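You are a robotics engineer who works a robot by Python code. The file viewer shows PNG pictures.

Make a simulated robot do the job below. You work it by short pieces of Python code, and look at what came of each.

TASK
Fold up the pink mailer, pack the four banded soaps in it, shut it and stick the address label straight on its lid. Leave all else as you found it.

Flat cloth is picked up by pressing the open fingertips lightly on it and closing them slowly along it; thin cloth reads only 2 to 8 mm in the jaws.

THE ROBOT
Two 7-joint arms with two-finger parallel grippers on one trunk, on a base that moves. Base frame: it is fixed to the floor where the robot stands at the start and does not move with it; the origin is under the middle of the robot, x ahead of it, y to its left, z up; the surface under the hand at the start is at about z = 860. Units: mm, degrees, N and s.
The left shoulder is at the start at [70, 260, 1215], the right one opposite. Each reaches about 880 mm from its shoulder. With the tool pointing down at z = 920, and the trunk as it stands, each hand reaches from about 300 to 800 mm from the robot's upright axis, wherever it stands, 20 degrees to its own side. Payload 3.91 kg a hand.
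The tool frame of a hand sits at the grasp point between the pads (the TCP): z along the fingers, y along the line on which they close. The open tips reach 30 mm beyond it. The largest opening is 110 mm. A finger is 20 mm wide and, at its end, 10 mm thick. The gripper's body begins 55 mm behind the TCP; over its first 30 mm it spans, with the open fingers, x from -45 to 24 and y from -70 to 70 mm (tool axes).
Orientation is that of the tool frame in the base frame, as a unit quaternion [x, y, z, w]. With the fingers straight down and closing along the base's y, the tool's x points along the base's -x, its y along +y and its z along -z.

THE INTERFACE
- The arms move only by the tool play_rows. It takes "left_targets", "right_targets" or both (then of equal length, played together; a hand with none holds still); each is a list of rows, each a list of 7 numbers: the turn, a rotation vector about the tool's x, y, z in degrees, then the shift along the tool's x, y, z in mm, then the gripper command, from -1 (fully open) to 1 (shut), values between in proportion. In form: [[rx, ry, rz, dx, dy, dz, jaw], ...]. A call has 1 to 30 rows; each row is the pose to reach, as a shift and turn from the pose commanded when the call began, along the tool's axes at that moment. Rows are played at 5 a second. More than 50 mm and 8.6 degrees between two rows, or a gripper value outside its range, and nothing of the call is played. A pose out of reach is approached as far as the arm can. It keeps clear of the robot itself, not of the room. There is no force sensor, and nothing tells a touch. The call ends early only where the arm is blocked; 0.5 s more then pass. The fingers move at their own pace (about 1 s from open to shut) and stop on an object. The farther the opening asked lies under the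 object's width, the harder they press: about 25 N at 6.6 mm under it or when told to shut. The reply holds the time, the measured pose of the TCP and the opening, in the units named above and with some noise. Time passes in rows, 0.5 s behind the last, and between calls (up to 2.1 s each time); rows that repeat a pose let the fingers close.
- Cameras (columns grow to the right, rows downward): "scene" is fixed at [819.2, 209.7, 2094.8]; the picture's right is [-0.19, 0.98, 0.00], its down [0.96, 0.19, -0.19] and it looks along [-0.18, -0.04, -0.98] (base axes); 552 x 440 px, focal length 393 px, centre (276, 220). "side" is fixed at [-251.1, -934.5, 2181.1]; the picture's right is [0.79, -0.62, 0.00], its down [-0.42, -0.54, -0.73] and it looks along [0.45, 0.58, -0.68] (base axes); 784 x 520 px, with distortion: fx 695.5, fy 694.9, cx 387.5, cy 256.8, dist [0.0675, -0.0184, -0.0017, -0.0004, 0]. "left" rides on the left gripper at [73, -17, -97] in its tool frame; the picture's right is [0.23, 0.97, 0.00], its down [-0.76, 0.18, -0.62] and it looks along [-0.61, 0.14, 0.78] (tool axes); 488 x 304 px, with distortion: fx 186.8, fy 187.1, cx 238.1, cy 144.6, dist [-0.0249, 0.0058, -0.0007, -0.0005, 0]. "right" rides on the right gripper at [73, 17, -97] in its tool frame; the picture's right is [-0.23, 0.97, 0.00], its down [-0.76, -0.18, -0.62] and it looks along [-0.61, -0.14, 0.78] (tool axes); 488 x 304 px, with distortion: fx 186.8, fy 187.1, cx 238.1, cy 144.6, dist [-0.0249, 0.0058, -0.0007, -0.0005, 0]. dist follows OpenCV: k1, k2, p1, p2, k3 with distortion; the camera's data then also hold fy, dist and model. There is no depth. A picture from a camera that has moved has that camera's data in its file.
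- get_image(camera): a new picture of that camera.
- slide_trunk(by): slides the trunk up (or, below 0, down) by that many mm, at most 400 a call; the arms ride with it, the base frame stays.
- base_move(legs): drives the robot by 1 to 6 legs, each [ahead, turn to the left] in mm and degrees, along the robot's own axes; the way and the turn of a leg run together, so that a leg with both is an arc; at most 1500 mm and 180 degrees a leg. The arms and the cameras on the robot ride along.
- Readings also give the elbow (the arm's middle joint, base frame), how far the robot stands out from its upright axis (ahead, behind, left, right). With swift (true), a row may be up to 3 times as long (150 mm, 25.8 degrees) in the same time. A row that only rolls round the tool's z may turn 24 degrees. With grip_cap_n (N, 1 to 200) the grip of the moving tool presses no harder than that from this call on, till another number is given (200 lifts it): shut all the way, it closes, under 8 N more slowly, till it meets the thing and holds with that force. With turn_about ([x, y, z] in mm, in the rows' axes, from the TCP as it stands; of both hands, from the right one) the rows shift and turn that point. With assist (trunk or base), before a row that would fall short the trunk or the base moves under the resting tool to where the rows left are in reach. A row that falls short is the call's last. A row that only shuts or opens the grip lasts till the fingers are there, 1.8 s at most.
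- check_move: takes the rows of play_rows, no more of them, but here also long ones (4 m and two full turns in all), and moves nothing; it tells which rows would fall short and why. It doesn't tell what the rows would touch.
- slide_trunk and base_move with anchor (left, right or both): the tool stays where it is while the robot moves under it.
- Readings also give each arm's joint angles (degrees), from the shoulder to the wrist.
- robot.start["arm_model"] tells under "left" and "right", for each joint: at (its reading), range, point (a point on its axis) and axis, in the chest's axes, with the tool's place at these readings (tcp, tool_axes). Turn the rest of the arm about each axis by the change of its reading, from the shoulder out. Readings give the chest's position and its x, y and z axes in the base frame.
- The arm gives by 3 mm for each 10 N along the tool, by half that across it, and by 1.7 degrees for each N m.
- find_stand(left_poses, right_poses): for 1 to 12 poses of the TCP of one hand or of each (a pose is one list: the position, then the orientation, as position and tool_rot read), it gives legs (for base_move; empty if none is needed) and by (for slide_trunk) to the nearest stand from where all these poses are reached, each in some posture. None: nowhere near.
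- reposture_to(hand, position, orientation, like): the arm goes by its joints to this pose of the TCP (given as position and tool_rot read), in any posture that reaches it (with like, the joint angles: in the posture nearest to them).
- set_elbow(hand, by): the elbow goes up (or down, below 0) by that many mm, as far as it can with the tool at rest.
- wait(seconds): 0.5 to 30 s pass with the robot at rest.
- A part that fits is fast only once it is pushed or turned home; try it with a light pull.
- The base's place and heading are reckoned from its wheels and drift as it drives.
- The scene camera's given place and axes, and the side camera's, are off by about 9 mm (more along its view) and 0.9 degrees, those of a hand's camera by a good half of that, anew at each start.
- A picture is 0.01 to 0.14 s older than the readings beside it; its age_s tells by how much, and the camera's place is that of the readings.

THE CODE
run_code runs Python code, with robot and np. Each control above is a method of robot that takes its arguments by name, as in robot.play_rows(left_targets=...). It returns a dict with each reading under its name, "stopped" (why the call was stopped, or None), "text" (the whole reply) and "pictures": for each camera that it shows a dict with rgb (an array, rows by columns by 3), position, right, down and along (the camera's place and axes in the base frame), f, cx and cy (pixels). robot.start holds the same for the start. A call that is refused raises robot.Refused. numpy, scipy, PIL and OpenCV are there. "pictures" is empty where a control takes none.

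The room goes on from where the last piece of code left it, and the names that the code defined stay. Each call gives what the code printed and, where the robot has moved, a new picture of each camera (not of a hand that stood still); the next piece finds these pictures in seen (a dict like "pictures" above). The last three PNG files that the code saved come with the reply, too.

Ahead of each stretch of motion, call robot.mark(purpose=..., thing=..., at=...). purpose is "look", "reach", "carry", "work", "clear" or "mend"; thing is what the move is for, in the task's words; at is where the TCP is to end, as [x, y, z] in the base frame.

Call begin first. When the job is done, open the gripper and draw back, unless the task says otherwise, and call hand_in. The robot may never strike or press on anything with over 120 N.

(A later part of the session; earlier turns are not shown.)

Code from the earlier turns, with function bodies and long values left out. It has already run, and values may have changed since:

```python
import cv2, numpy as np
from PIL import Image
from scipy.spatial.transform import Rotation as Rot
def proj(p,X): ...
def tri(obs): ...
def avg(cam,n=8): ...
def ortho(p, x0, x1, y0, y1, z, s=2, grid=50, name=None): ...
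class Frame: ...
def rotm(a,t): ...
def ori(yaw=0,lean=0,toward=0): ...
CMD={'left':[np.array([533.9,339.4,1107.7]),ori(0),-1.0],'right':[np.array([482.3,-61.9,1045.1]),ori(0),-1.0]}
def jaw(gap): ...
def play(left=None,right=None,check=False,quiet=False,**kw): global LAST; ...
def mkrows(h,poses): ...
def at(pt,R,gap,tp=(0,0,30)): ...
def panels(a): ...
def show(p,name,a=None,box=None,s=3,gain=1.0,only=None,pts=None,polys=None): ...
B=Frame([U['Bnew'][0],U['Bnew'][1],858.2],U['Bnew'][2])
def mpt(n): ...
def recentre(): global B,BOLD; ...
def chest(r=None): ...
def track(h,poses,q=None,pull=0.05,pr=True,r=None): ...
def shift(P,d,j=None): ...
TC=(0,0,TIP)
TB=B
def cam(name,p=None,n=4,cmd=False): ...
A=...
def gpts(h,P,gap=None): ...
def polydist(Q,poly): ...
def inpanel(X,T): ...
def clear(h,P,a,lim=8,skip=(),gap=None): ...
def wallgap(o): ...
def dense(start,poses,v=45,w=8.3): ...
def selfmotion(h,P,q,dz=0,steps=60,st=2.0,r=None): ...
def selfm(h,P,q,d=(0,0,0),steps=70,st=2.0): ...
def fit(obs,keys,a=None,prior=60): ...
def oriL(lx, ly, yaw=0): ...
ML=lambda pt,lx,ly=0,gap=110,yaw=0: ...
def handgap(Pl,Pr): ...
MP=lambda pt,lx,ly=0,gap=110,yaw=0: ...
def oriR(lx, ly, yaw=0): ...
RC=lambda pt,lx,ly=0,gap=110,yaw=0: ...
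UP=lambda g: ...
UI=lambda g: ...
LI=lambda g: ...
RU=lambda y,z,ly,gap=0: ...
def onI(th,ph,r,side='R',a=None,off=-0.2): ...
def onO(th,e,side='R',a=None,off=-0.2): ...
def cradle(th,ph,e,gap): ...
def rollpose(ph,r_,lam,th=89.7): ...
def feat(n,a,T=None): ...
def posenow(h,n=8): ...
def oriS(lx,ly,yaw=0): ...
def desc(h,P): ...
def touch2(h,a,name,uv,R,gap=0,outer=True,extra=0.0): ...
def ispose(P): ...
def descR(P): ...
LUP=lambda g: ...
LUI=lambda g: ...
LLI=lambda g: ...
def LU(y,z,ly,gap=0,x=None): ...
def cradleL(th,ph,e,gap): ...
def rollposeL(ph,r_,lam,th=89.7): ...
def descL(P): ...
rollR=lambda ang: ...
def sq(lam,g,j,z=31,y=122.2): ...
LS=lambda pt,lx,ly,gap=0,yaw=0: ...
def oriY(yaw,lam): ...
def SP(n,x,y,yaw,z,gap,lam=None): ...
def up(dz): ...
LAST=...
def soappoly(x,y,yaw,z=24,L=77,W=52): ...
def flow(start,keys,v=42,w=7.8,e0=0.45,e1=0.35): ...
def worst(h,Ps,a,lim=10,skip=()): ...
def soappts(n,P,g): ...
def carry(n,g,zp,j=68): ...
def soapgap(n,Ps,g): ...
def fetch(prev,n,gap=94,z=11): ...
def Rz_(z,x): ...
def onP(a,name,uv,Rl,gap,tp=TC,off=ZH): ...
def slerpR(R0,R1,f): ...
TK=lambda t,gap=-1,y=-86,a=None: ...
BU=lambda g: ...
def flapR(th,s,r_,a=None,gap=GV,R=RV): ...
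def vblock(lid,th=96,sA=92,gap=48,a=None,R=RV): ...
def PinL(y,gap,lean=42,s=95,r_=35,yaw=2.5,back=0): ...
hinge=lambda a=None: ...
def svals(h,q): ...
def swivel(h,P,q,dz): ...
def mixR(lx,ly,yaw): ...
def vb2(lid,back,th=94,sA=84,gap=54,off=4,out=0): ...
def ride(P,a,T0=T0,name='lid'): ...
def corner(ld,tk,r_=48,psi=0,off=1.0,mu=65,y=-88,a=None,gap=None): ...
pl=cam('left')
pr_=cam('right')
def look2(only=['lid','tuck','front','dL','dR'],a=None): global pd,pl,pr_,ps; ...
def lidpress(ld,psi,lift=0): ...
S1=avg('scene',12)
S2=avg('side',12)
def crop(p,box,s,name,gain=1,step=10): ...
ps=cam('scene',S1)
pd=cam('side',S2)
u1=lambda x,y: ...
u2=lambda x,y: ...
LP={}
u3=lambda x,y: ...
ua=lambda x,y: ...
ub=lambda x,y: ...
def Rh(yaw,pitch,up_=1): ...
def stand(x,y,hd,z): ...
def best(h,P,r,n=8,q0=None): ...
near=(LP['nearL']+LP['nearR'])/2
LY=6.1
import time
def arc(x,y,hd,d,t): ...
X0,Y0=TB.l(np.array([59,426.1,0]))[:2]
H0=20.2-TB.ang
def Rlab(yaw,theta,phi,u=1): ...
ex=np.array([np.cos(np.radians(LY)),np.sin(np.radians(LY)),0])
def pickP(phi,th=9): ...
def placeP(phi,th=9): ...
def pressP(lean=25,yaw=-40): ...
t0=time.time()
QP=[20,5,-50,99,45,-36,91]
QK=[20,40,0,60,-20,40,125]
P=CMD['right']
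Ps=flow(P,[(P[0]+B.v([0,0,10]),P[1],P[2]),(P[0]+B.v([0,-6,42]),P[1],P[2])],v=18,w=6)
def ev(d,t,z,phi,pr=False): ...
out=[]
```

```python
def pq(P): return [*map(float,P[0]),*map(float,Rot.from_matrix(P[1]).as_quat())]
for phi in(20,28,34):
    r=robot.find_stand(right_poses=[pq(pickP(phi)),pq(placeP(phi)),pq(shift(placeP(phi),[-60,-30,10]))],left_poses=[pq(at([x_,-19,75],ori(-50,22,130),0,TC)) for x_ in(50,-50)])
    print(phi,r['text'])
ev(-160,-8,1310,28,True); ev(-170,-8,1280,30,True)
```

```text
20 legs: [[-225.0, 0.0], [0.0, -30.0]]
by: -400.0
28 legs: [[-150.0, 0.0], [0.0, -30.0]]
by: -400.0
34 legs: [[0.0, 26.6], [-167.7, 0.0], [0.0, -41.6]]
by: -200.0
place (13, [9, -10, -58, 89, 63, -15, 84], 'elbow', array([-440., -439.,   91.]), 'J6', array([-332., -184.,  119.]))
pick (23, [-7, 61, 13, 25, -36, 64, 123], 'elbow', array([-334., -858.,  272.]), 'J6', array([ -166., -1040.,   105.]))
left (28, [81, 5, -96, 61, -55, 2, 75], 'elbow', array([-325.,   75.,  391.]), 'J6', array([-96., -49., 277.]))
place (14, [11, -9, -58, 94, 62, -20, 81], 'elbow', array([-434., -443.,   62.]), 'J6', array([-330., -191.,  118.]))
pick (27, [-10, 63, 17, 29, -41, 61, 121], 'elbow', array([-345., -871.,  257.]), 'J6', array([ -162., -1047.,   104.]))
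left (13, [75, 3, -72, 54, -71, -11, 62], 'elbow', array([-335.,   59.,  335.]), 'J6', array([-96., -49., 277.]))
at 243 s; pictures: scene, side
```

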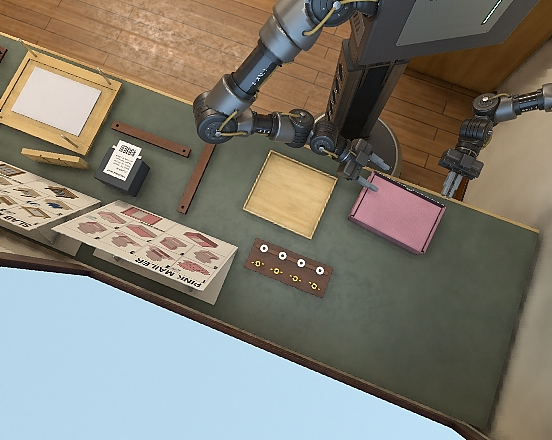

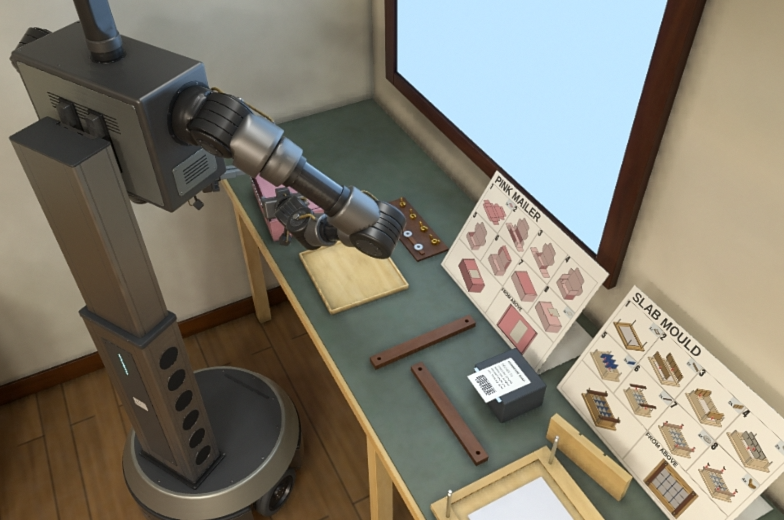

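```python
D_,T_,Z_,PHI=-175,-9,1293,30
x,y,hd=arc(X0,Y0,H0,D_,T_); RN=stand(x,y,hd,Z_); RH_=stand(x,y,hd,1423); print(x,y,hd)
def ride(P,r0,r1):
    c0,R0=chest(r0); c1,R1=chest(r1); M=R1@R0.T; return (c1+M@(P[0]-c0),M@P[1],P[2])
QL=LAST['left_joint angles']
for yaw,lean,tow in((-20,35,160),(-40,30,140),(-40,35,160),(-60,30,150),(-60,35,130),(-90,30,160),(-90,35,180),(-30,45,150)):
    s=f'{yaw} {lean} {tow}: '
    for x_ in(50,-50):
        P=at([x_,-19,75],ori(yaw,lean,tow),6,TC); b=best('left',P,RN,4,[60,20,-100,60,30,0,0]); s+=' | '+('none' if b is None else f'm{b[0]:.0f} {np.round(b[1]).astype(int).tolist()} e{np.round(b[2][3])}')
    print(s,handgap(at([30,-19,75],ori(yaw,lean,tow),6,TC),placeP(PHI)))
```

```text
-648.5663095827771 -343.69077757624893 21.671674080372917
-20 35 160:  | m25 [67, 12, -70, 74, -59, -27, 83] e[-374.  101.  296.] | m24 [67, 25, -78, 102, -60, -31, 100] e[-421.  168.  301.] (30, 'body', 'f+')
-40 30 140:  | m32 [85, 9, -104, 65, -45, 7, 81] e[-340.   89.  396.] | m27 [76, 24, -87, 93, -57, -11, 83] e[-401.  166.  349.] (37, 'body', 'f+')
-40 35 160:  | m33 [74, 13, -84, 76, -51, -20, 71] e[-365.  111.  334.] | m29 [71, 25, -84, 102, -55, -29, 82] e[-416.  172.  322.] (18, 'body', 'f+')
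-60 30 150:  | m29 [78, 10, -88, 68, -55, -8, 53] e[-349.   94.  359.] | m30 [78, 23, -92, 97, -54, -17, 66] e[-397.  166.  361.] (27, 'body', 'f+')
-60 35 130:  | m33 [79, 10, -92, 59, -51, 11, 50] e[-348.   94.  362.] | m35 [77, 26, -92, 90, -49, -1, 61] e[-409.  178.  356.] (37, 'body', 'f+')
-90 30 160:  | m33 [81, 10, -95, 73, -51, -12, 29] e[-346.   94.  374.] | m31 [81, 22, -97, 100, -53, -23, 41] e[-388.  160.  376.] (23, 'body', 'f+')
-90 35 180:  | m32 [82, 9, -100, 81, -49, -28, 34] e[-342.   88.  378.] | m25 [79, 19, -96, 105, -59, -40, 45] e[-380.  144.  360.] (9, 'body', 'f+')
-30 45 150:  | m42 [70, 19, -85, 79, -38, -11, 76] e[-393.  141.  315.] | m41 [65, 32, -83, 103, -40, -22, 81] e[-458.  199.  297.] (15, 'body', 'f+')
at 243 s; pictures: none, as the robot has not moved
```

```python
crop(S1,(0,40,130,180),7,'a.png'); crop(S2,(420,400,640,520),5,'b.png')
P=CMD['right']; bx=[B.l(P[0]+P[1]@np.array(v,float)) for v in[(24,-62,-57),(24,62,-57),(24,62,-85),(24,-62,-85)]]; b2=[B.l(P[0]+P[1]@np.array(v,float)) for v in[(24,-70,-57),(24,70,-57),(24,70,-85),(24,-70,-85)]]
im=show(pr_,None,None,s=2.2,gain=1.8,polys=[bx,b2])
im2=show(pl,None,None,box=(0,0,160,120),s=4,gain=1.5)
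Image.fromarray(im).save('c.png')
```

```text
at 243 s; pictures: a.png, b.png, c.png
```

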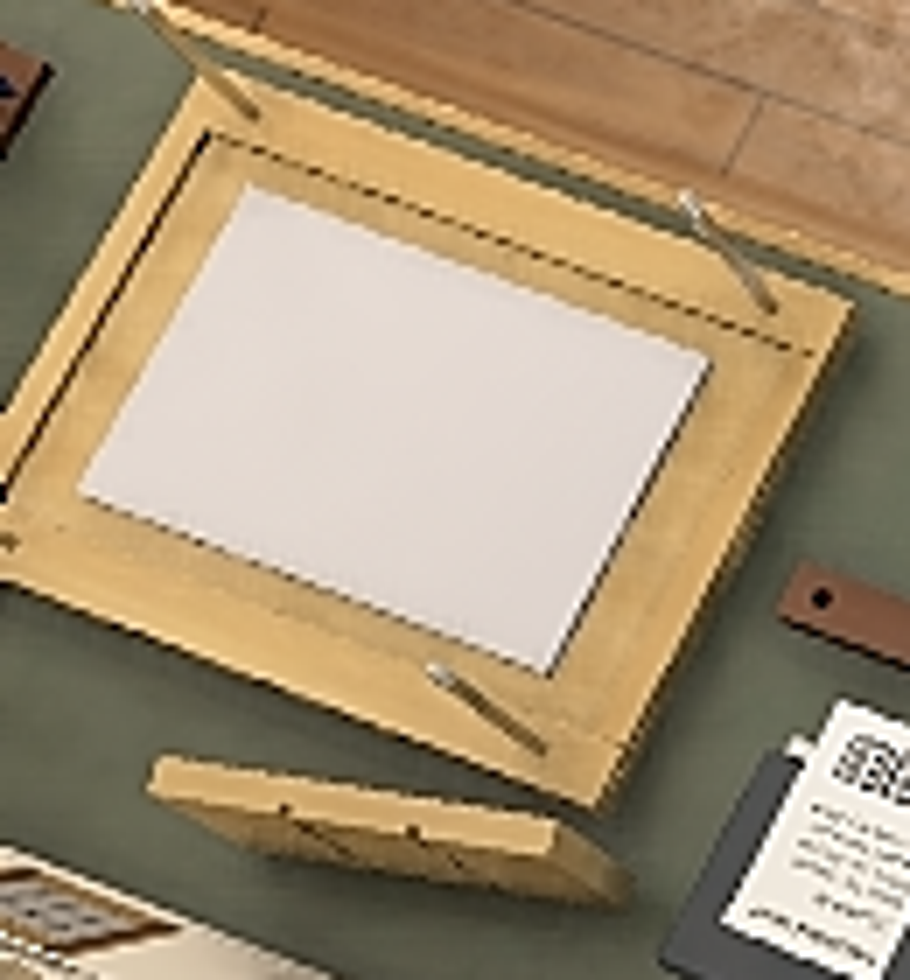

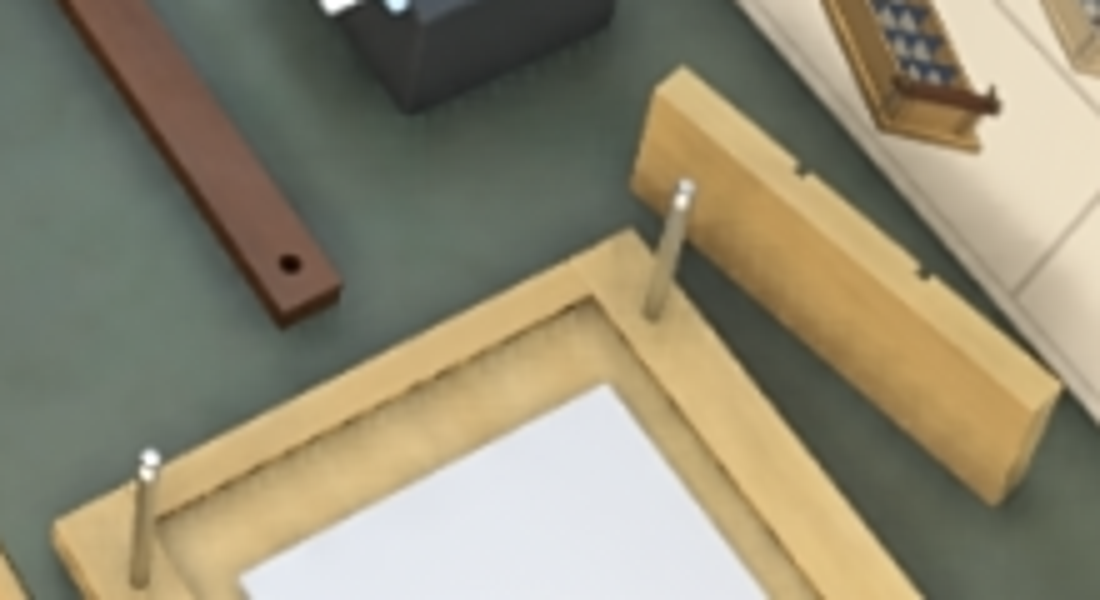

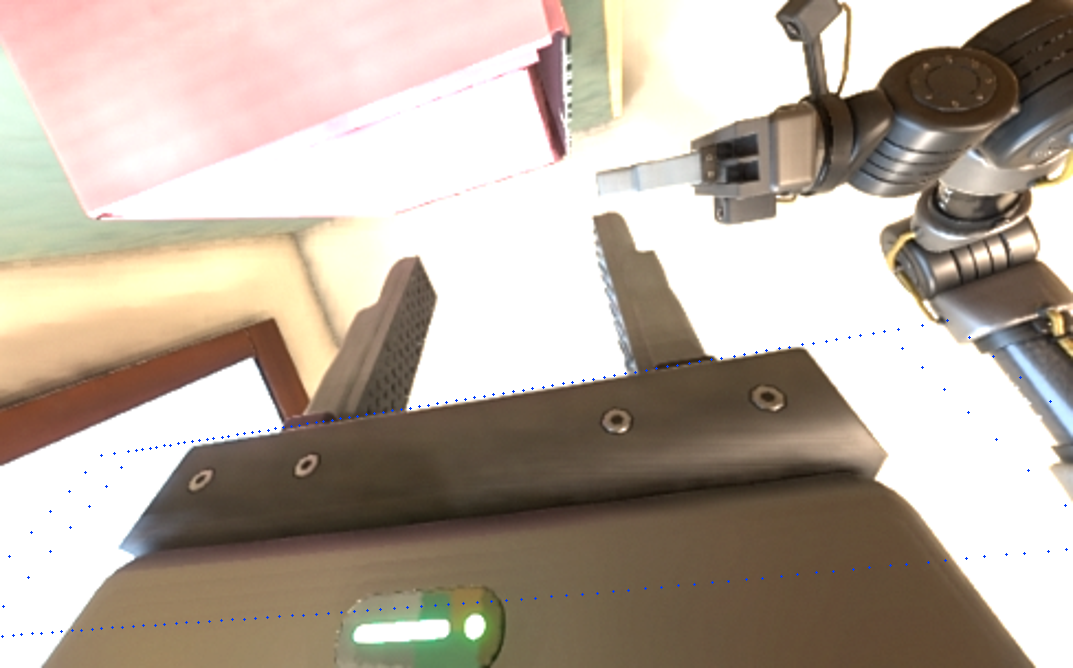

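```python
ua=lambda x,y:(0+(x+.5)/7-.5,40+(y+.5)/7-.5); ub=lambda x,y:(420+(x+.5)/5-.5,400+(y+.5)/5-.5)
OB={}
for k,a,b in(('post1',(687,198),(150,457)),('post2',(433,668),(686,186)),('mouldFL',(856,303),(52,525)),('mouldBL',(597,808),(632,228))):
    X,e=tri([(ps,ua(*a)),(pd,ub(*b))]); OB[k]=TB.l(B.w(X)); print(k,np.round(OB[k],1),np.round(e,1))
TH=7
def pickP(phi,th=TH,back=0,dz=0,gap=22): 
    R=Rlab(LY,th,phi); return at(near+14*ex-back*R[:,2]*[1,1,0]+[0,0,dz],R,gap,TC)
def TBp(P): return np.round(TB.l(P[0]+P[1]@np.array(TC,float)))
R0=ride(CMD['right'],LAST,RH_); L0=ride(CMD['left'],LAST,RH_); print(TBp(R0),TBp(L0))
DZ=130
RL=ori(-60,32,120)
def paths1(R0,L0):
    E=pickP(PHI,back=60,dz=DZ+8)
    mid=(B.w(B.l(TB.w([-190,-640,200]))),slerpR(R0[1],E[1],0.62),jaw(40))
    PR=flow(R0,[mid,E],v=46,w=7.8)
    EL=at([15,25,150+DZ],RL,6,TC)
    m=(0.5*(L0[0]+EL[0])+[0,0,25],slerpR(L0[1],EL[1],0.45),L0[2])
    return PR,flow(L0,[m,EL],v=24,w=4.6)
PR,PL=paths1(R0,L0); print(len(PR),len(PL))
o=track('right',PR,r={**LAST,**RH_}); qa=o[-1][0]; ol=track('left',PL,r={**LAST,**RH_}); print(wallgap(ol),worst('left',PL,A,lim=30))
E=pickP(PHI,back=60,dz=8); P2=flow(E,[pickP(PHI)],v=20)
o2=track('right',P2,q=qa,r={**LAST,**RN})
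for P in(E,pickP(PHI)):
    G=gpts('right',P); post=np.linspace(OB['post1']*[1,1,0],OB['post1'],20)
    print({k:(round(np.linalg.norm(TB.l(B.w(v))[:,None]-post[None],axis=2).min()),round(v[:,2].min())) for k,v in G.items()})
print('joints',np.round(TB.l(B.w(o2[-1][2]))),np.round(TB.l(B.w(o2[0][2]))))
lift=pickP(PHI,dz=60,gap=0); hov=shift(placeP(PHI),[-10,-8,45])
P3=flow(lift,[(B.w(B.l(TB.w([-110,-560,165]))),slerpR(lift[1],hov[1],0.5),1.0),hov,placeP(PHI)],v=46)
o3=track('right',P3,q=o2[-1][0],r={**LAST,**RN}); print(len(P3),[np.round(TB.l(B.w(x[2][3]))).tolist() for x in o3[::3]])
```

```text
post1 [ -167.6 -1128.5   108.8] [1.5 1.5]
post2 [   77.1 -1130.8   111.1] [2. 2.]
mouldFL [ -185.4 -1093.6    13. ] [1.3 1.3]
mouldBL [   94.3 -1095.     15.3] [2.8 2.8]
[-283. -307.  126.] [-276. -112.  106.]
19 18
right maxerr 0.0 min margin [15. 68. 49. 20.  3. 48.  2.] end q [-25.  61.  11.  39.   5.  67. 158.] elbow [-222. -830.  389.] max elbow y -719
left maxerr 0.0 min margin [75. 38. 31. 29. 19. 87. 96.] end q [  95.   15. -109.   67.  -46.   28.   63.] elbow [-306.  181.  587.] max elbow y 274
[67, 237, 282] {}
right maxerr 0.0 min margin [ 44.  84. 136.  32.  74.  49.  18.] end q [-10.  61.   4.  34. -10.  64. 145.] elbow [-180. -807.  254.] max elbow y -807
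{'body': (81, 34), 'motor': (71, 63), 'neck': (42, 63), 'wrist': (20, 54), 'cam': (110, 107), 'f+': (137, 93), 'c+': (118, 102), 'f-': (134, 60), 'c-': (115, 62)}
{'body': (134, 26), 'motor': (128, 55), 'neck': (90, 55), 'wrist': (30, 46), 'cam': (145, 99), 'f+': (192, 85), 'c+': (173, 94), 'f-': (189, 52), 'c-': (169, 54)}
joints [[ -514.  -493.   435.]
 [ -488.  -560.   435.]
 [ -459.  -656.   381.]
 [ -364.  -870.   254.]
 [ -215. -1013.   144.]
 [ -163. -1047.    98.]
 [ -115. -1021.    92.]] [[ -514.  -493.   435.]
 [ -488.  -560.   435.]
 [ -470.  -660.   384.]
 [ -401.  -885.   259.]
 [ -260. -1030.   142.]
 [ -205. -1070.   104.]
 [ -157. -1044.    98.]]
right maxerr 0.0 min margin [ 27.   3. 102.   6.  36.  65.  25.] end q [  4. -15. -45.  92.  48. -13.  77.] elbow [-365. -388.   78.] max elbow y -379
26 [[-422.0, -899.0, 278.0], [-501.0, -884.0, 238.0], [-542.0, -846.0, 191.0], [-557.0, -794.0, 144.0], [-560.0, -702.0, 91.0], [-593.0, -522.0, 72.0], [-578.0, -470.0, 77.0], [-544.0, -423.0, 85.0], [-501.0, -425.0, 80.0]]
at 243 s; pictures: none, as the robot has not moved
```

```python
ey=np.array([-ex[1],ex[0],0])
def pickP(phi,th=TH,back=0,dz=0,gap=22,side=8,left=0):
    return at(near+(14-back)*ex+(side+left)*ey+[0,0,dz],Rlab(LY,th,phi),gap,TC)
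def placeP(phi,th=9,side=8,dz=0): return at([-45,-19+side,88+dz],Rlab(0,th,phi),-1,TC)
def emu(D_,T_,Z_,PHI,pr=True):
    x,y,hd=arc(X0,Y0,H0,D_,T_); RN=stand(x,y,hd,Z_); RH_=stand(x,y,hd,1423); DZ=1423-Z_
    R0=ride(CMD['right'],LAST,RH_); E=pickP(PHI,back=45,left=12,dz=DZ+8)
    mid=(TB.w([-150,-660,210]),slerpR(R0[1],E[1],0.62),0)
    a=[ride(P,RH_,LAST) for P in flow(R0,[mid,E],v=46)[2::3]+[E]]
    lift=pickP(PHI,dz=60,gap=0); hov=shift(placeP(PHI),[-10,-8,45])
    P3=flow(lift,[(TB.w([-40,-560,175]),slerpR(lift[1],hov[1],0.5),1.0),hov],v=46)
    b=[ride(P,RN,LAST) for P in [pickP(PHI),lift]+P3[2::3]+[hov,placeP(PHI),shift(placeP(PHI),[0,8,-8]),shift(placeP(PHI),[-50,-25,0])]]
    r=robot.check_move(right_targets=mkrows('right',a+b)); print(D_,T_,Z_,PHI,len(a),len(a+b),r['text'])
for c in((-175,-9,1293,27),(-175,-9,1293,30),(-175,-5,1300,25),(-160,-9,1310,27),(-200,-9,1280,27)): emu(*c)
for P in(pickP(27,back=45,left=12,dz=8),pickP(27)):
    G=gpts('right',P); print({k:(round(np.linalg.norm(TB.l(B.w(v))[:,None]-post[None],axis=2).min()),round(v[:,2].min())) for k,v in G.items()})
```

```text
-175 -9 1293 27 6 18 right hand would fall short: row 14, 15, 17, 18 (row 14: the arm would meet the robot's body; short by 70.0 mm and 0.0 degrees; the last pose is in reach with the trunk moved by -500.0 mm; with assist the robot looks for a place from which the rows are in reach)
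-175 -9 1293 30 6 18 right hand would fall short: row 14 (row 14: the arm would meet the robot's body; short by 47.0 mm and 0.0 degrees; another posture of the arm reaches the last pose; with assist the robot looks for a place from which the rows are in reach)
-175 -5 1300 25 6 18 right hand would fall short: row 14, 15, 16, 17, 18 (row 14: the arm would meet the robot's body; short by 117.0 mm and 1.0 degrees; the last pose is in reach with the trunk moved by -500.0 mm; with assist the robot looks for a place from which the rows are in reach)
-160 -9 1310 27 6 18 right hand would fall short: row 14, 15, 17, 18 (row 14: the arm would meet the robot's body; short by 81.0 mm and 0.0 degrees; the last pose is in reach with the trunk moved by -550.0 mm; with assist the robot looks for a place from which the rows are in reach)
-200 -9 1280 27 6 18 right hand would fall short: row 14, 18 (row 14: the arm would meet the robot's body; short by 80.0 mm and 0.0 degrees; the last pose is in reach with the trunk moved by -500.0 mm; with assist the robot looks for a place from which the rows are in reach)
{'body': (134, 34), 'motor': (119, 64), 'neck': (100, 64), 'wrist': (70, 55), 'cam': (168, 108), 'f+': (185, 93), 'c+': (168, 102), 'f-': (183, 60), 'c-': (166, 62)}
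{'body': (142, 26), 'motor': (134, 56), 'neck': (99, 56), 'wrist': (48, 47), 'cam': (160, 100), 'f+': (200, 85), 'c+': (180, 94), 'f-': (197, 52), 'c-': (177, 54)}
at 243 s; pictures: scene, side
```

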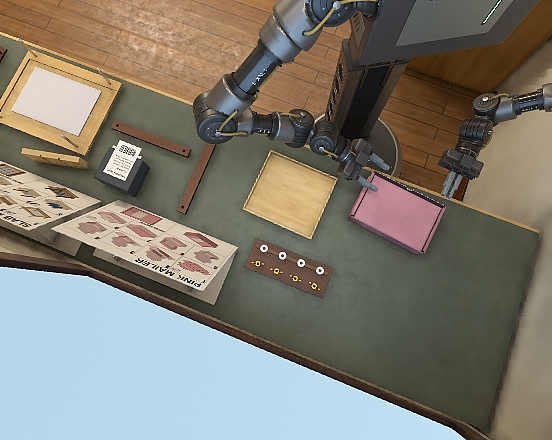

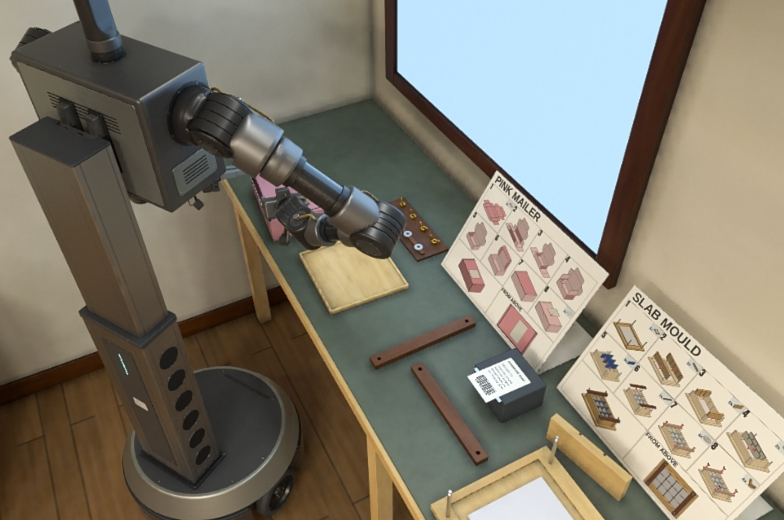

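```python
import re
def placeP(phi,th=9,side=8,dz=0): return at([-45,-19+side,88+dz],Rlab(0,th,phi),-1,TC)
def emu(D_,T_,Z_,PHI,side=16,pr=True):
    x,y,hd=arc(X0,Y0,H0,D_,T_); RN=stand(x,y,hd,Z_); RH_=stand(x,y,hd,1423); DZ=1423-Z_
    R0=ride(CMD['right'],LAST,RH_); E=pickP(PHI,back=45,left=12,dz=DZ+8,side=side)
    mid=(TB.w([-150,-660,210]),slerpR(R0[1],E[1],0.62),0)
    a=[ride(P,RH_,LAST) for P in flow(R0,[mid,E],v=46)[2::3]+[E]]
    lift=pickP(PHI,dz=60,gap=0,side=side); pl_=placeP(PHI,side=side); hov=shift(pl_,[0,0,45])
    P3=flow(lift,[(TB.w([-20,-600,165]),B.R@Rlab(10,9,PHI),1.0),(TB.w([-90,-290,150]),B.R@Rlab(12,9,PHI),1.0),hov],v=46)
    tail=[hov,pl_,shift(pl_,[-15,15,-5]),shift(pl_,[-45,-25,0])]
    b=[ride(P,RN,LAST) for P in [pickP(PHI,side=side),shift(pickP(PHI,side=side),[15,-15,0]),lift]+P3[2::3]+tail]
    r=robot.check_move(right_targets=mkrows('right',a+b)); print(D_,T_,Z_,PHI,'pick row',len(a)+1,'n',len(a+b),r['text'][:150])
for phi in(32,36):
    for d,t,z in((-175,-9,1270),(-175,0,1270),(-220,-8,1250),(-220,0,1250),(-220,8,1250),(-260,0,1230),(-200,0,1200)): emu(d,t,z,phi)
for phi,side in((32,16),(36,16),(36,24)):
    G=gpts('right',pickP(phi,side=side)); print({k:(round(np.linalg.norm(TB.l(B.w(v))[:,None]-post[None],axis=2).min()),round(v[:,2].min())) for k,v in G.items() if k in('wrist','neck')})
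```

```text
-175 -9 1270 32 pick row 7 n 19 right hand would fall short: row 15 (row 15: the arm would meet the robot's body; short by 23.0 mm and 1.0 degrees; another posture of the arm reaches
-175 0 1270 32 pick row 7 n 19 right hand would fall short: row 15 (row 15: the arm would meet the robot's body; short by 55.0 mm and 3.0 degrees; another posture of the arm reaches
-220 -8 1250 32 pick row 7 n 19 right hand would fall short: row 15 (row 15: the arm would meet the robot's body; short by 23.0 mm and 1.0 degrees; another posture of the arm reaches
-220 0 1250 32 pick row 7 n 19 right hand would fall short: row 15 (row 15: the arm would meet the robot's body; short by 35.0 mm and 2.0 degrees; another posture of the arm reaches
-220 8 1250 32 pick row 7 n 19 right hand would fall short: row 5, 6, 15 (row 5: joint 1, 7 at its end (1 is at the shoulder); short by 78.0 mm and 12.0 degrees; another posture of 
-260 0 1230 32 pick row 7 n 19 right hand would fall short: row 15 (row 15: the arm would meet the robot's body; short by 12.0 mm and 1.0 degrees; another posture of the arm reaches
-200 0 1200 32 pick row 7 n 19 right hand would fall short: row 5, 6, 7, 8, 9, 15, 16, 18, 19 (row 5: joint 1, 7 at its end (1 is at the shoulder); short by 87.0 mm and 12.0 degrees
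-175 -9 1270 36 pick row 7 n 19 right hand would fall short: row 15 (row 15: the arm would meet the robot's body; short by 10.0 mm and 1.0 degrees; another posture of the arm reaches
-175 0 1270 36 pick row 7 n 19 right hand would fall short: row 15 (row 15: the arm would meet the robot's body; short by 24.0 mm and 1.0 degrees; another posture of the arm reaches
-220 -8 1250 36 pick row 7 n 19 right hand would fall short: row 16 (row 16: the arm would meet the robot's body; short by 36.0 mm and 3.0 degrees; another posture of the arm reaches
-220 0 1250 36 pick row 7 n 19 right hand would fall short: row 15 (row 15: the arm would meet the robot's body; short by 12.0 mm and 1.0 degrees; another posture of the arm reaches
-220 8 1250 36 pick row 7 n 19 right hand would fall short: row 15 (row 15: the arm would meet the robot's body; short by 35.0 mm and 2.0 degrees; another posture of the arm reaches
-260 0 1230 36 pick row 7 n 19 right hand would fall short: row 16 (row 16: the arm would meet the robot's body; short by 11.0 mm and 1.0 degrees; another posture of the arm reaches
-200 0 1200 36 pick row 7 n 19 right hand would fall short: row 5, 6, 15 (row 5: joint 1, 7 at its end (1 is at the shoulder); short by 88.0 mm and 11.0 degrees; another posture of 
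{'neck': (101, 55), 'wrist': (39, 45)}
{'neck': (99, 54), 'wrist': (28, 44)}
{'neck': (105, 54), 'wrist': (36, 44)}
at 243 s; pictures: scene, side
```

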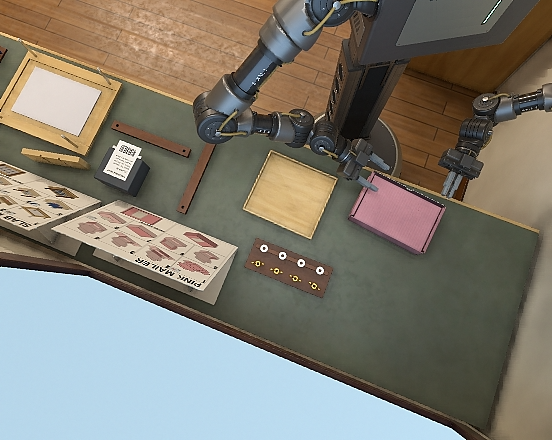

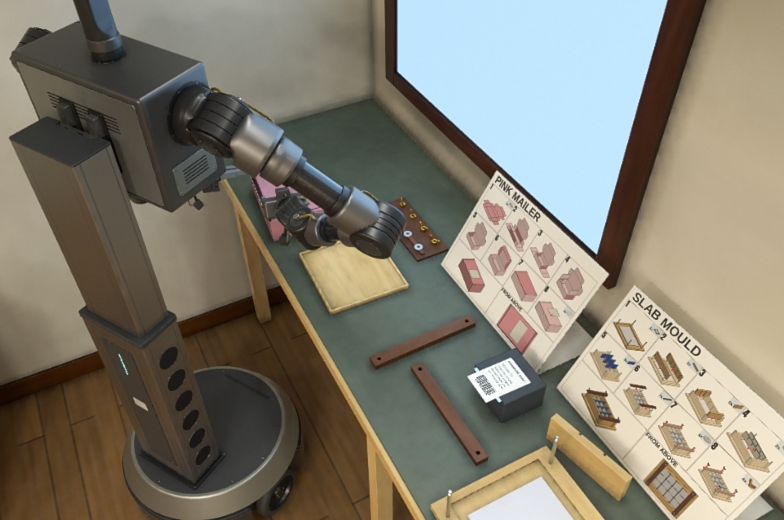

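```python
def turned(al,piv=(0,58)):
    Rz=rotm([0,0,1],np.radians(al)); p=np.array([*piv,0.]); return Frame(B.w(p-Rz@p),B.ang+al)
def atF(Fr,pt,R,gap,tp=TC): return (Fr.w(np.array(pt,float)-R@np.array(tp,float)),Fr.R@R,jaw(gap) if gap>=0 else 1.0)
def emuB(al,PHI,dz=0,side=0):
    Fr=turned(al); RN=up(dz); R0=CMD['right']
    E=pickP(PHI,back=45,dz=8,side=side)
    mid=(TB.w([-60,-600,210]),slerpR(R0[1],E[1],0.55),0)
    a=flow(R0,[mid,E],v=46)[2::3]+[E]
    lift=pickP(PHI,dz=60,gap=0,side=side); pl_=atF(Fr,[-45,-19+side,88],Rlab(0,9,PHI),-1); hov=(pl_[0]+[0,0,45],pl_[1],1.0)
    P3=flow(lift,[(TB.w([20,-560,175]),slerpR(lift[1],hov[1],0.6),1.0),hov],v=46)
    tail=[hov,pl_,(pl_[0]+TB.v([-15,15,-5]),pl_[1],1),(pl_[0]-50*pl_[1][:,2],pl_[1],1)]
    al_=[ride(P,RN,LAST) for P in a+[pickP(PHI,side=side),shift(pickP(PHI,side=side),[15,-15,0]),lift]+P3[2::3]+tail]
    r=robot.check_move(right_targets=mkrows('right',al_))
    b=best('right',pl_,RN,4,[10,20,-60,95,50,-10,95]); k=best('right',pickP(PHI,side=side),RN,4,[-30,35,45,40,-10,50,125])
    print(al,PHI,dz,'pick row',len(a)+1,'n',len(al_),r['text'][:170],'| place',b and (round(b[0]),np.round(b[1]).astype(int).tolist()),'pick',k and (round(k[0]),np.round(k[1]).astype(int).tolist()))
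for al in(45,55,65):
    for phi in(0,10):
        for dz in(0,-60): emuB(al,phi,dz)
```

```text
45 0 0 pick row 8 n 20 every row is in reach | place (32, [-7, 14, -59, 98, 52, -5, 97]) pick (32, [-34, 35, 41, 35, -1, 55, 136])
45 0 -60 pick row 8 n 20 right hand would fall short: row 4, 5, 6 (row 4: joint 1, 5 at its end (1 is at the shoulder); short by 72.0 mm and 12.0 degrees; another posture of the arm reaches the l | place (33, [-9, 14, -56, 111, 51, -12, 87]) pick (27, [-39, 29, 64, 54, -28, 41, 119])
45 10 0 pick row 8 n 20 right hand would fall short: row 8, 9 (row 8: the arm is stretched; short by 47.0 mm and 0.0 degrees; another posture of the arm reaches the last pose; with assist the ro | place (41, [-11, 18, -48, 101, 32, -2, 99]) pick None
45 10 -60 pick row 8 n 20 right hand would fall short: row 4, 5, 6 (row 4: joint 1, 5 at its end (1 is at the shoulder); short by 119.0 mm and 19.0 degrees; another posture of the arm reaches the  | place (31, [-3, 25, -63, 113, 47, -14, 98]) pick (25, [-41, 40, 53, 35, -30, 60, 119])
55 0 0 pick row 8 n 20 every row is in reach | place (40, [-11, 17, -45, 100, 29, -3, 98]) pick (31, [-34, 35, 38, 35, 4, 55, 141])
55 0 -60 pick row 8 n 20 right hand would fall short: row 4, 5, 6 (row 4: joint 1, 5 at its end (1 is at the shoulder); short by 72.0 mm and 12.0 degrees; another posture of the arm reaches the l | place (32, [0, 26, -65, 112, 48, -16, 99]) pick (27, [-39, 29, 64, 54, -28, 41, 119])
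55 10 0 pick row 8 n 20 right hand would fall short: row 8, 9 (row 8: the arm is stretched; short by 47.0 mm and 0.0 degrees; another posture of the arm reaches the last pose; with assist the ro | place (44, [1, 30, -63, 100, 35, -4, 113]) pick None
55 10 -60 pick row 8 n 20 right hand would fall short: row 4, 5, 6 (row 4: joint 1, 5 at its end (1 is at the shoulder); short by 119.0 mm and 19.0 degrees; another posture of the arm reaches the  | place (32, [2, 33, -64, 112, 36, -13, 109]) pick (25, [-41, 40, 53, 35, -30, 60, 119])
65 0 0 pick row 8 n 20 every row is in reach | place (46, [3, 29, -63, 98, 34, -4, 113]) pick (32, [-34, 35, 42, 35, -4, 55, 133])
65 0 -60 pick row 8 n 20 right hand would fall short: row 4, 5, 6 (row 4: joint 1, 5 at its end (1 is at the shoulder); short by 72.0 mm and 12.0 degrees; another posture of the arm reaches the l | place (33, [4, 33, -63, 111, 34, -14, 109]) pick (27, [-39, 29, 64, 54, -28, 41, 119])
65 10 0 pick row 8 n 20 right hand would fall short: row 8, 9 (row 8: the arm is stretched; short by 47.0 mm and 0.0 degrees; another posture of the arm reaches the last pose; with assist the ro | place (47, [7, 35, -63, 97, 23, 1, 120]) pick None
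65 10 -60 pick row 8 n 20 right hand would fall short: row 4, 5, 6 (row 4: joint 1, 5 at its end (1 is at the shoulder); short by 119.0 mm and 19.0 degrees; another posture of the arm reaches the  | place (34, [8, 39, -63, 110, 23, -9, 119]) pick (25, [-41, 40, 53, 35, -30, 60, 119])
at 243 s; pictures: scene, side
```

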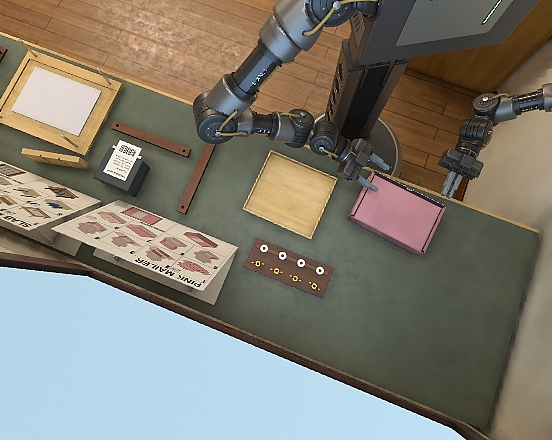

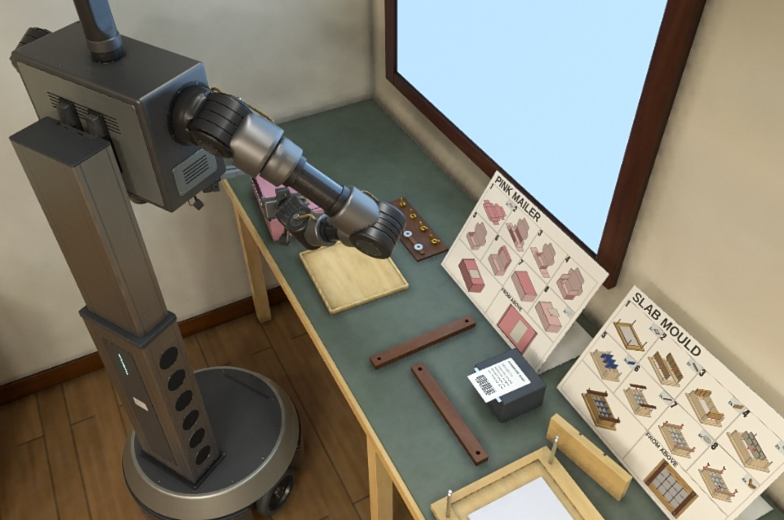

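```python
def pushsim(path,c,r0):
    th=0; ctr=np.zeros(2); out=[]
    for a,b in zip(path,path[1:]):
        Rz=rotm([0,0,1],th)[:2,:2]; r=Rz@r0; rp=np.array([-r[1],r[0]]); th+=rp@(b-a)/(c*c+r@r)
        ctr=b-rotm([0,0,1],th)[:2,:2]@r0; out.append((*ctr,np.degrees(th)))
    return np.array(out)
r0=np.array([-83.,-98]); path=[r0.copy()]; th=0
for i in range(185):
    d=np.array([np.cos(th-np.radians(22)),np.sin(th-np.radians(22))]); path.append(path[-1]+d)
    r=rotm([0,0,1],th)[:2,:2]@r0; th+=np.array([-r[1],r[0]])@d/(105**2+r@r)
path=np.array(path)
def placecheck(Fr):
    R0=CMD['right']; E=pickP(0,back=45,dz=8,side=0); mid=(TB.w([-60,-600,210]),slerpR(R0[1],E[1],0.55),0)
    a=flow(R0,[mid,E],v=46)[2::3]+[E]; lift=pickP(0,dz=60,gap=0,side=0); pl_=atF(Fr,[-45,-19,88],Rlab(0,9,0),-1); hov=(pl_[0]+[0,0,45],pl_[1],1.0)
    P3=flow(lift,[(TB.w([20,-560,175]),slerpR(lift[1],hov[1],0.6),1.0),hov],v=46)
    r=robot.check_move(right_targets=mkrows('right',a+[pickP(0,side=0),lift]+P3[2::3]+[hov,pl_,(pl_[0]+TB.v([-15,15,-5]),pl_[1],1),(pl_[0]-50*pl_[1][:,2],pl_[1],1)]))
    return r['text'][:140]
cs=np.array([[77,-123,0],[77,123,0],[-86,123,0],[-86,-123,0.]])
for c in(75,105,135):
    o=pushsim(path,c,r0); C=np.array([TB.l(Frame(B.w([x,y,0]),B.ang+t).w(cs)) for x,y,t in o[::5]])
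    x,y,t=o[-1]; Fr=Frame(B.w([x,y,0]),B.ang+t)
    print(c,'end',np.round(o[-1]),'TB centre',np.round(TB.l(Fr.o)),'corner x min %.0f y min %.0f'%(C[...,0].min(),C[...,1].min()),'board gap %.0f'%np.linalg.norm(C[...,:2]-[148,-210],axis=2).min(),placecheck(Fr))
RP=lambda yaw,pitch:rotm([0,0,1],np.radians(yaw-90))@oriY(90,-(90-pitch))
P0=touch2('right',A,'front',(-124,-101),RP(55,42)); print(desc('right',P0),clear('right',P0,A,lim=12))
G=gpts('right',P0); X=np.r_[G['f+'],G['f-']]; Q=inpanel(X,panels(A)[0]['front']); print('contact',X[Q[:,2].argmax()],{k:round(v[:,2].min()) for k,v in G.items()})
```

```text
75 end [53. 27. 60.] TB centre [-23. -73.   0.] corner x min -180 y min -232 board gap 84 every row is in reach
105 end [82. 34. 47.] TB centre [  6. -70.   0.] corner x min -180 y min -233 board gap 64 every row is in reach
135 end [107.  34.  36.] TB centre [ 31. -73.   0.] corner x min -180 y min -234 board gap 44 every row is in reach
tipc [ -96.4 -101.    46.2] z-axis [ 0.43  0.61 -0.67] y-axis [-0.82  0.57  0.  ] gap 0 ['f+/front:7', 'f-/front:0', 'f-/tuck:11', 'f-/eFR:8']
contact [ -85.18 -100.68   53.67] {'body': 88, 'motor': 125, 'neck': 115, 'wrist': 143, 'cam': 64, 'f+': 39, 'c+': 90, 'f-': 39, 'c-': 90}
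at 243 s; pictures: scene, side
```

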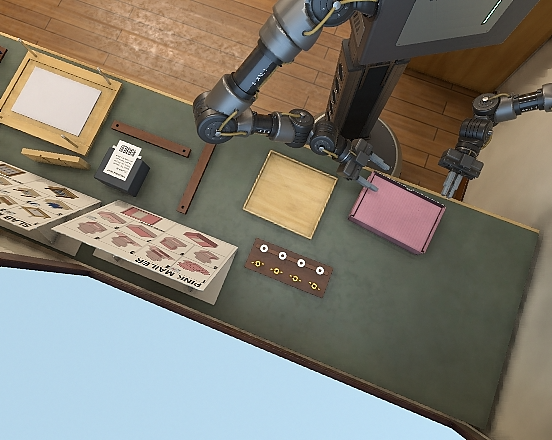

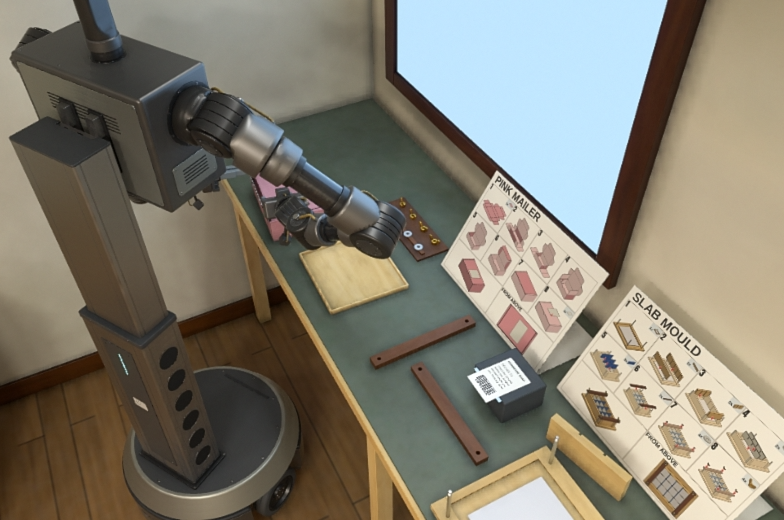

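```python
c0=B.l(P0[0]+P0[1]@np.array(TC,float)); S=CMD['right']
k1=at([-96,-104,112],RP(76,30),30,TC); k2=at([-107,-102,70],RP(60,39),0,TC); k3=shift(P0,[-4,1,0])
Pa=flow(S,[k1,k2,k3],v=24,w=7,e1=0.55)
print(len(Pa),worst('right',Pa,A,lim=14))
sp=np.r_[0.5,0.7,np.ones(9),0.75,0.4]; s=np.cumsum(sp)/sp.sum()*(185+4)-4
Pb=[]
for v in s:
    i=int(np.clip(round(v),0,185)); d=path[i]-path[0]
    Pb.append(at(c0+[d[0],d[1],0],RP(55-6*i/185,42),0,TC))
Ps=Pa+Pb; o=track('right',Ps); print(len(Ps),min(handgap(CMD['left'],P)[0] for P in Ps[::4]))
r=play(right=Ps,check=True)
if 'every row' in r['text']:
    robot.mark(purpose='work',thing='pink mailer (turn it toward the hand for the label)',at=[float(x) for x in Ps[-1][0]])
    play(right=Ps)
    pl=cam('left'); pr_=cam('right'); ps=cam('scene',n=8); pd=cam('side')
    ortho(ps,-150,260,-200,230,74.4,s=2.4,grid=50,name='o.png')
```

```text
8 {'f-/front': 4, 'f+/front': 11, 'f-/eFR': 12}
right maxerr 0.0 min margin [ 58.  44.  49.  15.  15.  63. 141.] end q [  7.  37. -65. 113.  33. -52.  31.] elbow [  -6. -518.  249.] max elbow y -502
21 146
every row is in reach
t 247.5 stopped None chest z 1421.9
left box [-130.18   97.89  107.7 ] err [-2.29  0.77 -1.65] rot [0.01 0.17 0.14] gap 6.4 
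    q [31.2, 31.8, -118.0, 99.2, 69.6, -11.1, 37.8] elbow [-471.  259.  267.]
right box [  66.26 -114.69   67.4 ] err [-1.31  0.27 -0.58] rot [ 0.06 -0.11  0.11] gap 0.0 
    q [12.0, 38.5, -72.7, 112.9, 36.8, -52.4, 33.7] elbow [  14. -512.  258.]
at 247 s; pictures: scene, right, side, o.png
```

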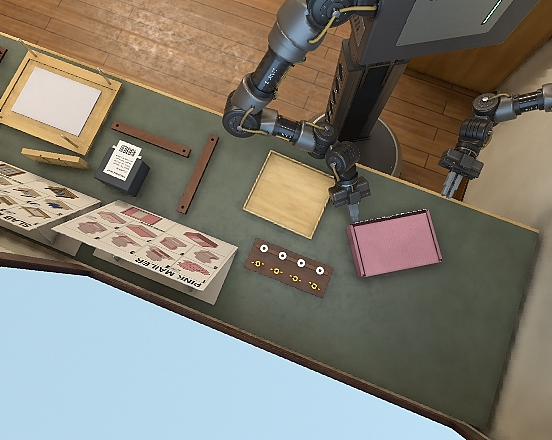

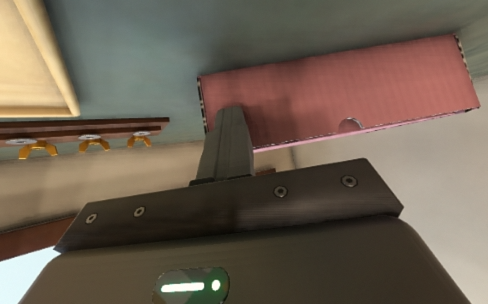

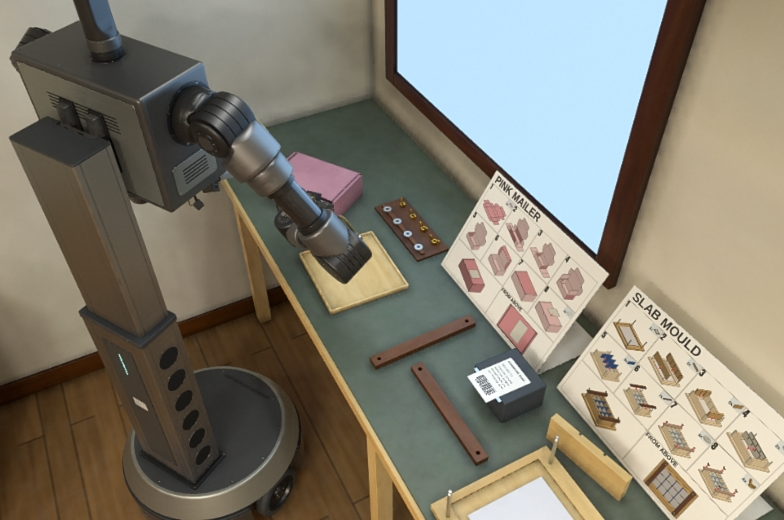

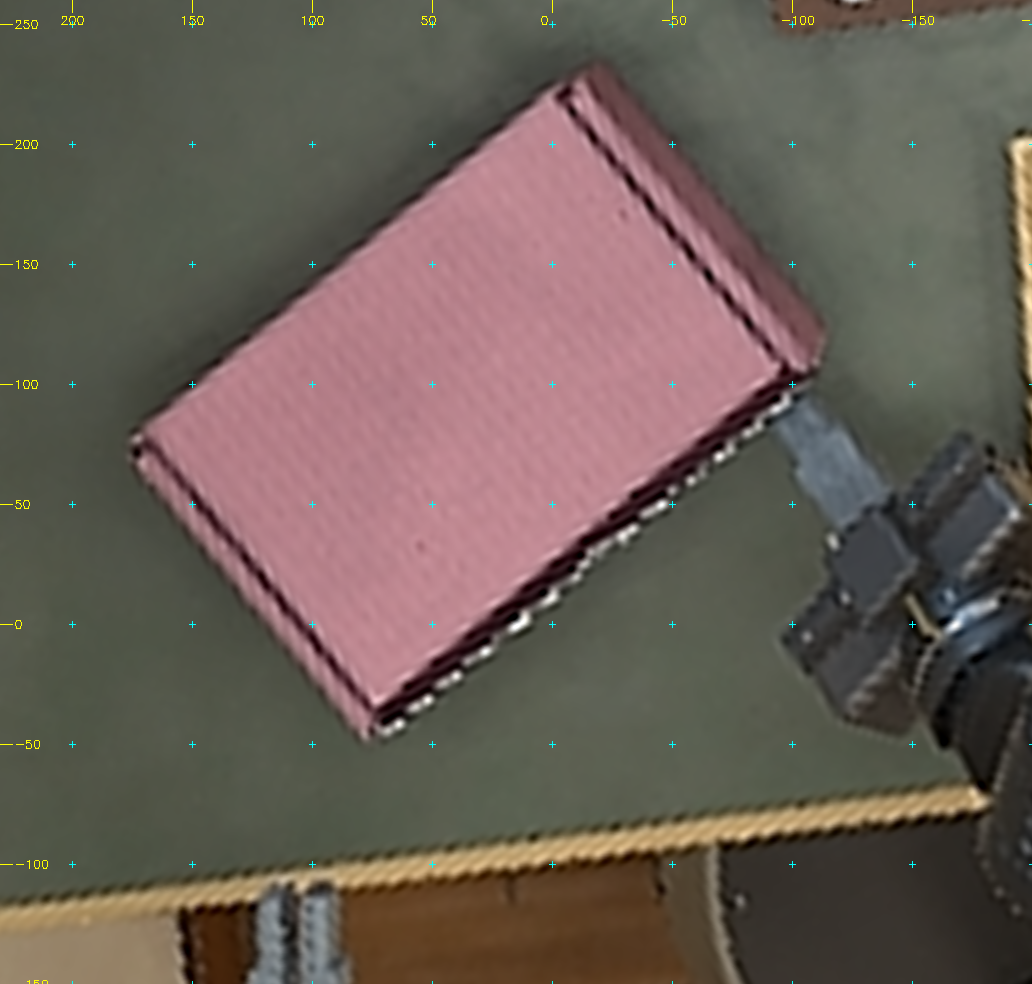

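```python
LPw={k:B.w(v) for k,v in LP.items()}; LYw=B.ang+LY
A.update(x=91,y=34,yaw=39.8,lid=90.3); recentre()
S1=avg('scene',12); S2=avg('side',12); ps=cam('scene',S1); pd=cam('side',S2); pr_=cam('right',n=6)
def sample(p,X):
    uv=proj(p,X).astype(np.float32); return cv2.remap(p['rgb'].astype(np.float32),uv[:,0][None],uv[:,1][None],cv2.INTER_CUBIC)[0]
def lineprof(p,axis,pos,rng_,z,half=8,mode='dark',ch=None,n=14):
    "offset of a line (axis=0: x=pos, running along y) at n stations"
    out=[]; o=np.arange(-half,half+.01,0.25); st=np.linspace(*rng_,n+1)
    for a,b in zip(st,st[1:]):
        t=np.linspace(a,b,8); O,T=np.meshgrid(o,t,indexing='ij'); X=np.zeros((O.size,3)); X[:,axis]=pos+O.ravel(); X[:,1-axis]=T.ravel(); X[:,2]=z
        c=sample(p,X).reshape(len(o),8,3).mean(1); v=c.mean(1) if ch is None else c@np.array(ch,float)
        if mode=='dark': w=np.maximum(np.percentile(v,45)-v,0)**2; u=(w*o).sum()/w.sum()
        else:
            g=np.gradient(v)*mode; w=np.maximum(g-0.4*g.max(),0); u=(w*o).sum()/w.sum()
        out.append(((a+b)/2,pos+u))
    out=np.array(out); k=np.polyfit(out[:,0],out[:,1],1); return k[1],np.degrees(np.arctan(k[0]))*(1 if axis==1 else -1),np.std(out[:,1]-np.polyval(k,out[:,0]))
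def boxlines(p):
    print('seam R',np.round(lineprof(p,1,-112.5,(-62,62),74,half=6),2),'seam L',np.round(lineprof(p,1,112.5,(-62,62),74,half=6),2))
    print('front edge',np.round(lineprof(p,0,-74.5,(-100,100),74,half=5,mode=1),2),'back edge',np.round(lineprof(p,0,77,(-100,100),74,half=7,mode=-1,ch=[1,0,0]),2))
boxlines(ps)
a=ortho(ps,-110,110,-150,150,74.4,s=2.2,grid=50); b=ortho(pd,-110,110,-150,150,74.4,s=2.2,grid=50); Image.fromarray(np.hstack([a,b])).save('o.png')
show(pr_,'r.png',A,box=(170,20,488,170),s=4,only=['front','lid'])
```

```text
seam R [-110.9    -0.      0.12] seam L [113.05  -0.16   0.14]
front edge [-71.49   0.03   0.16] back edge [79.87 -0.07  0.05]
at 247 s; pictures: o.png, r.png
```

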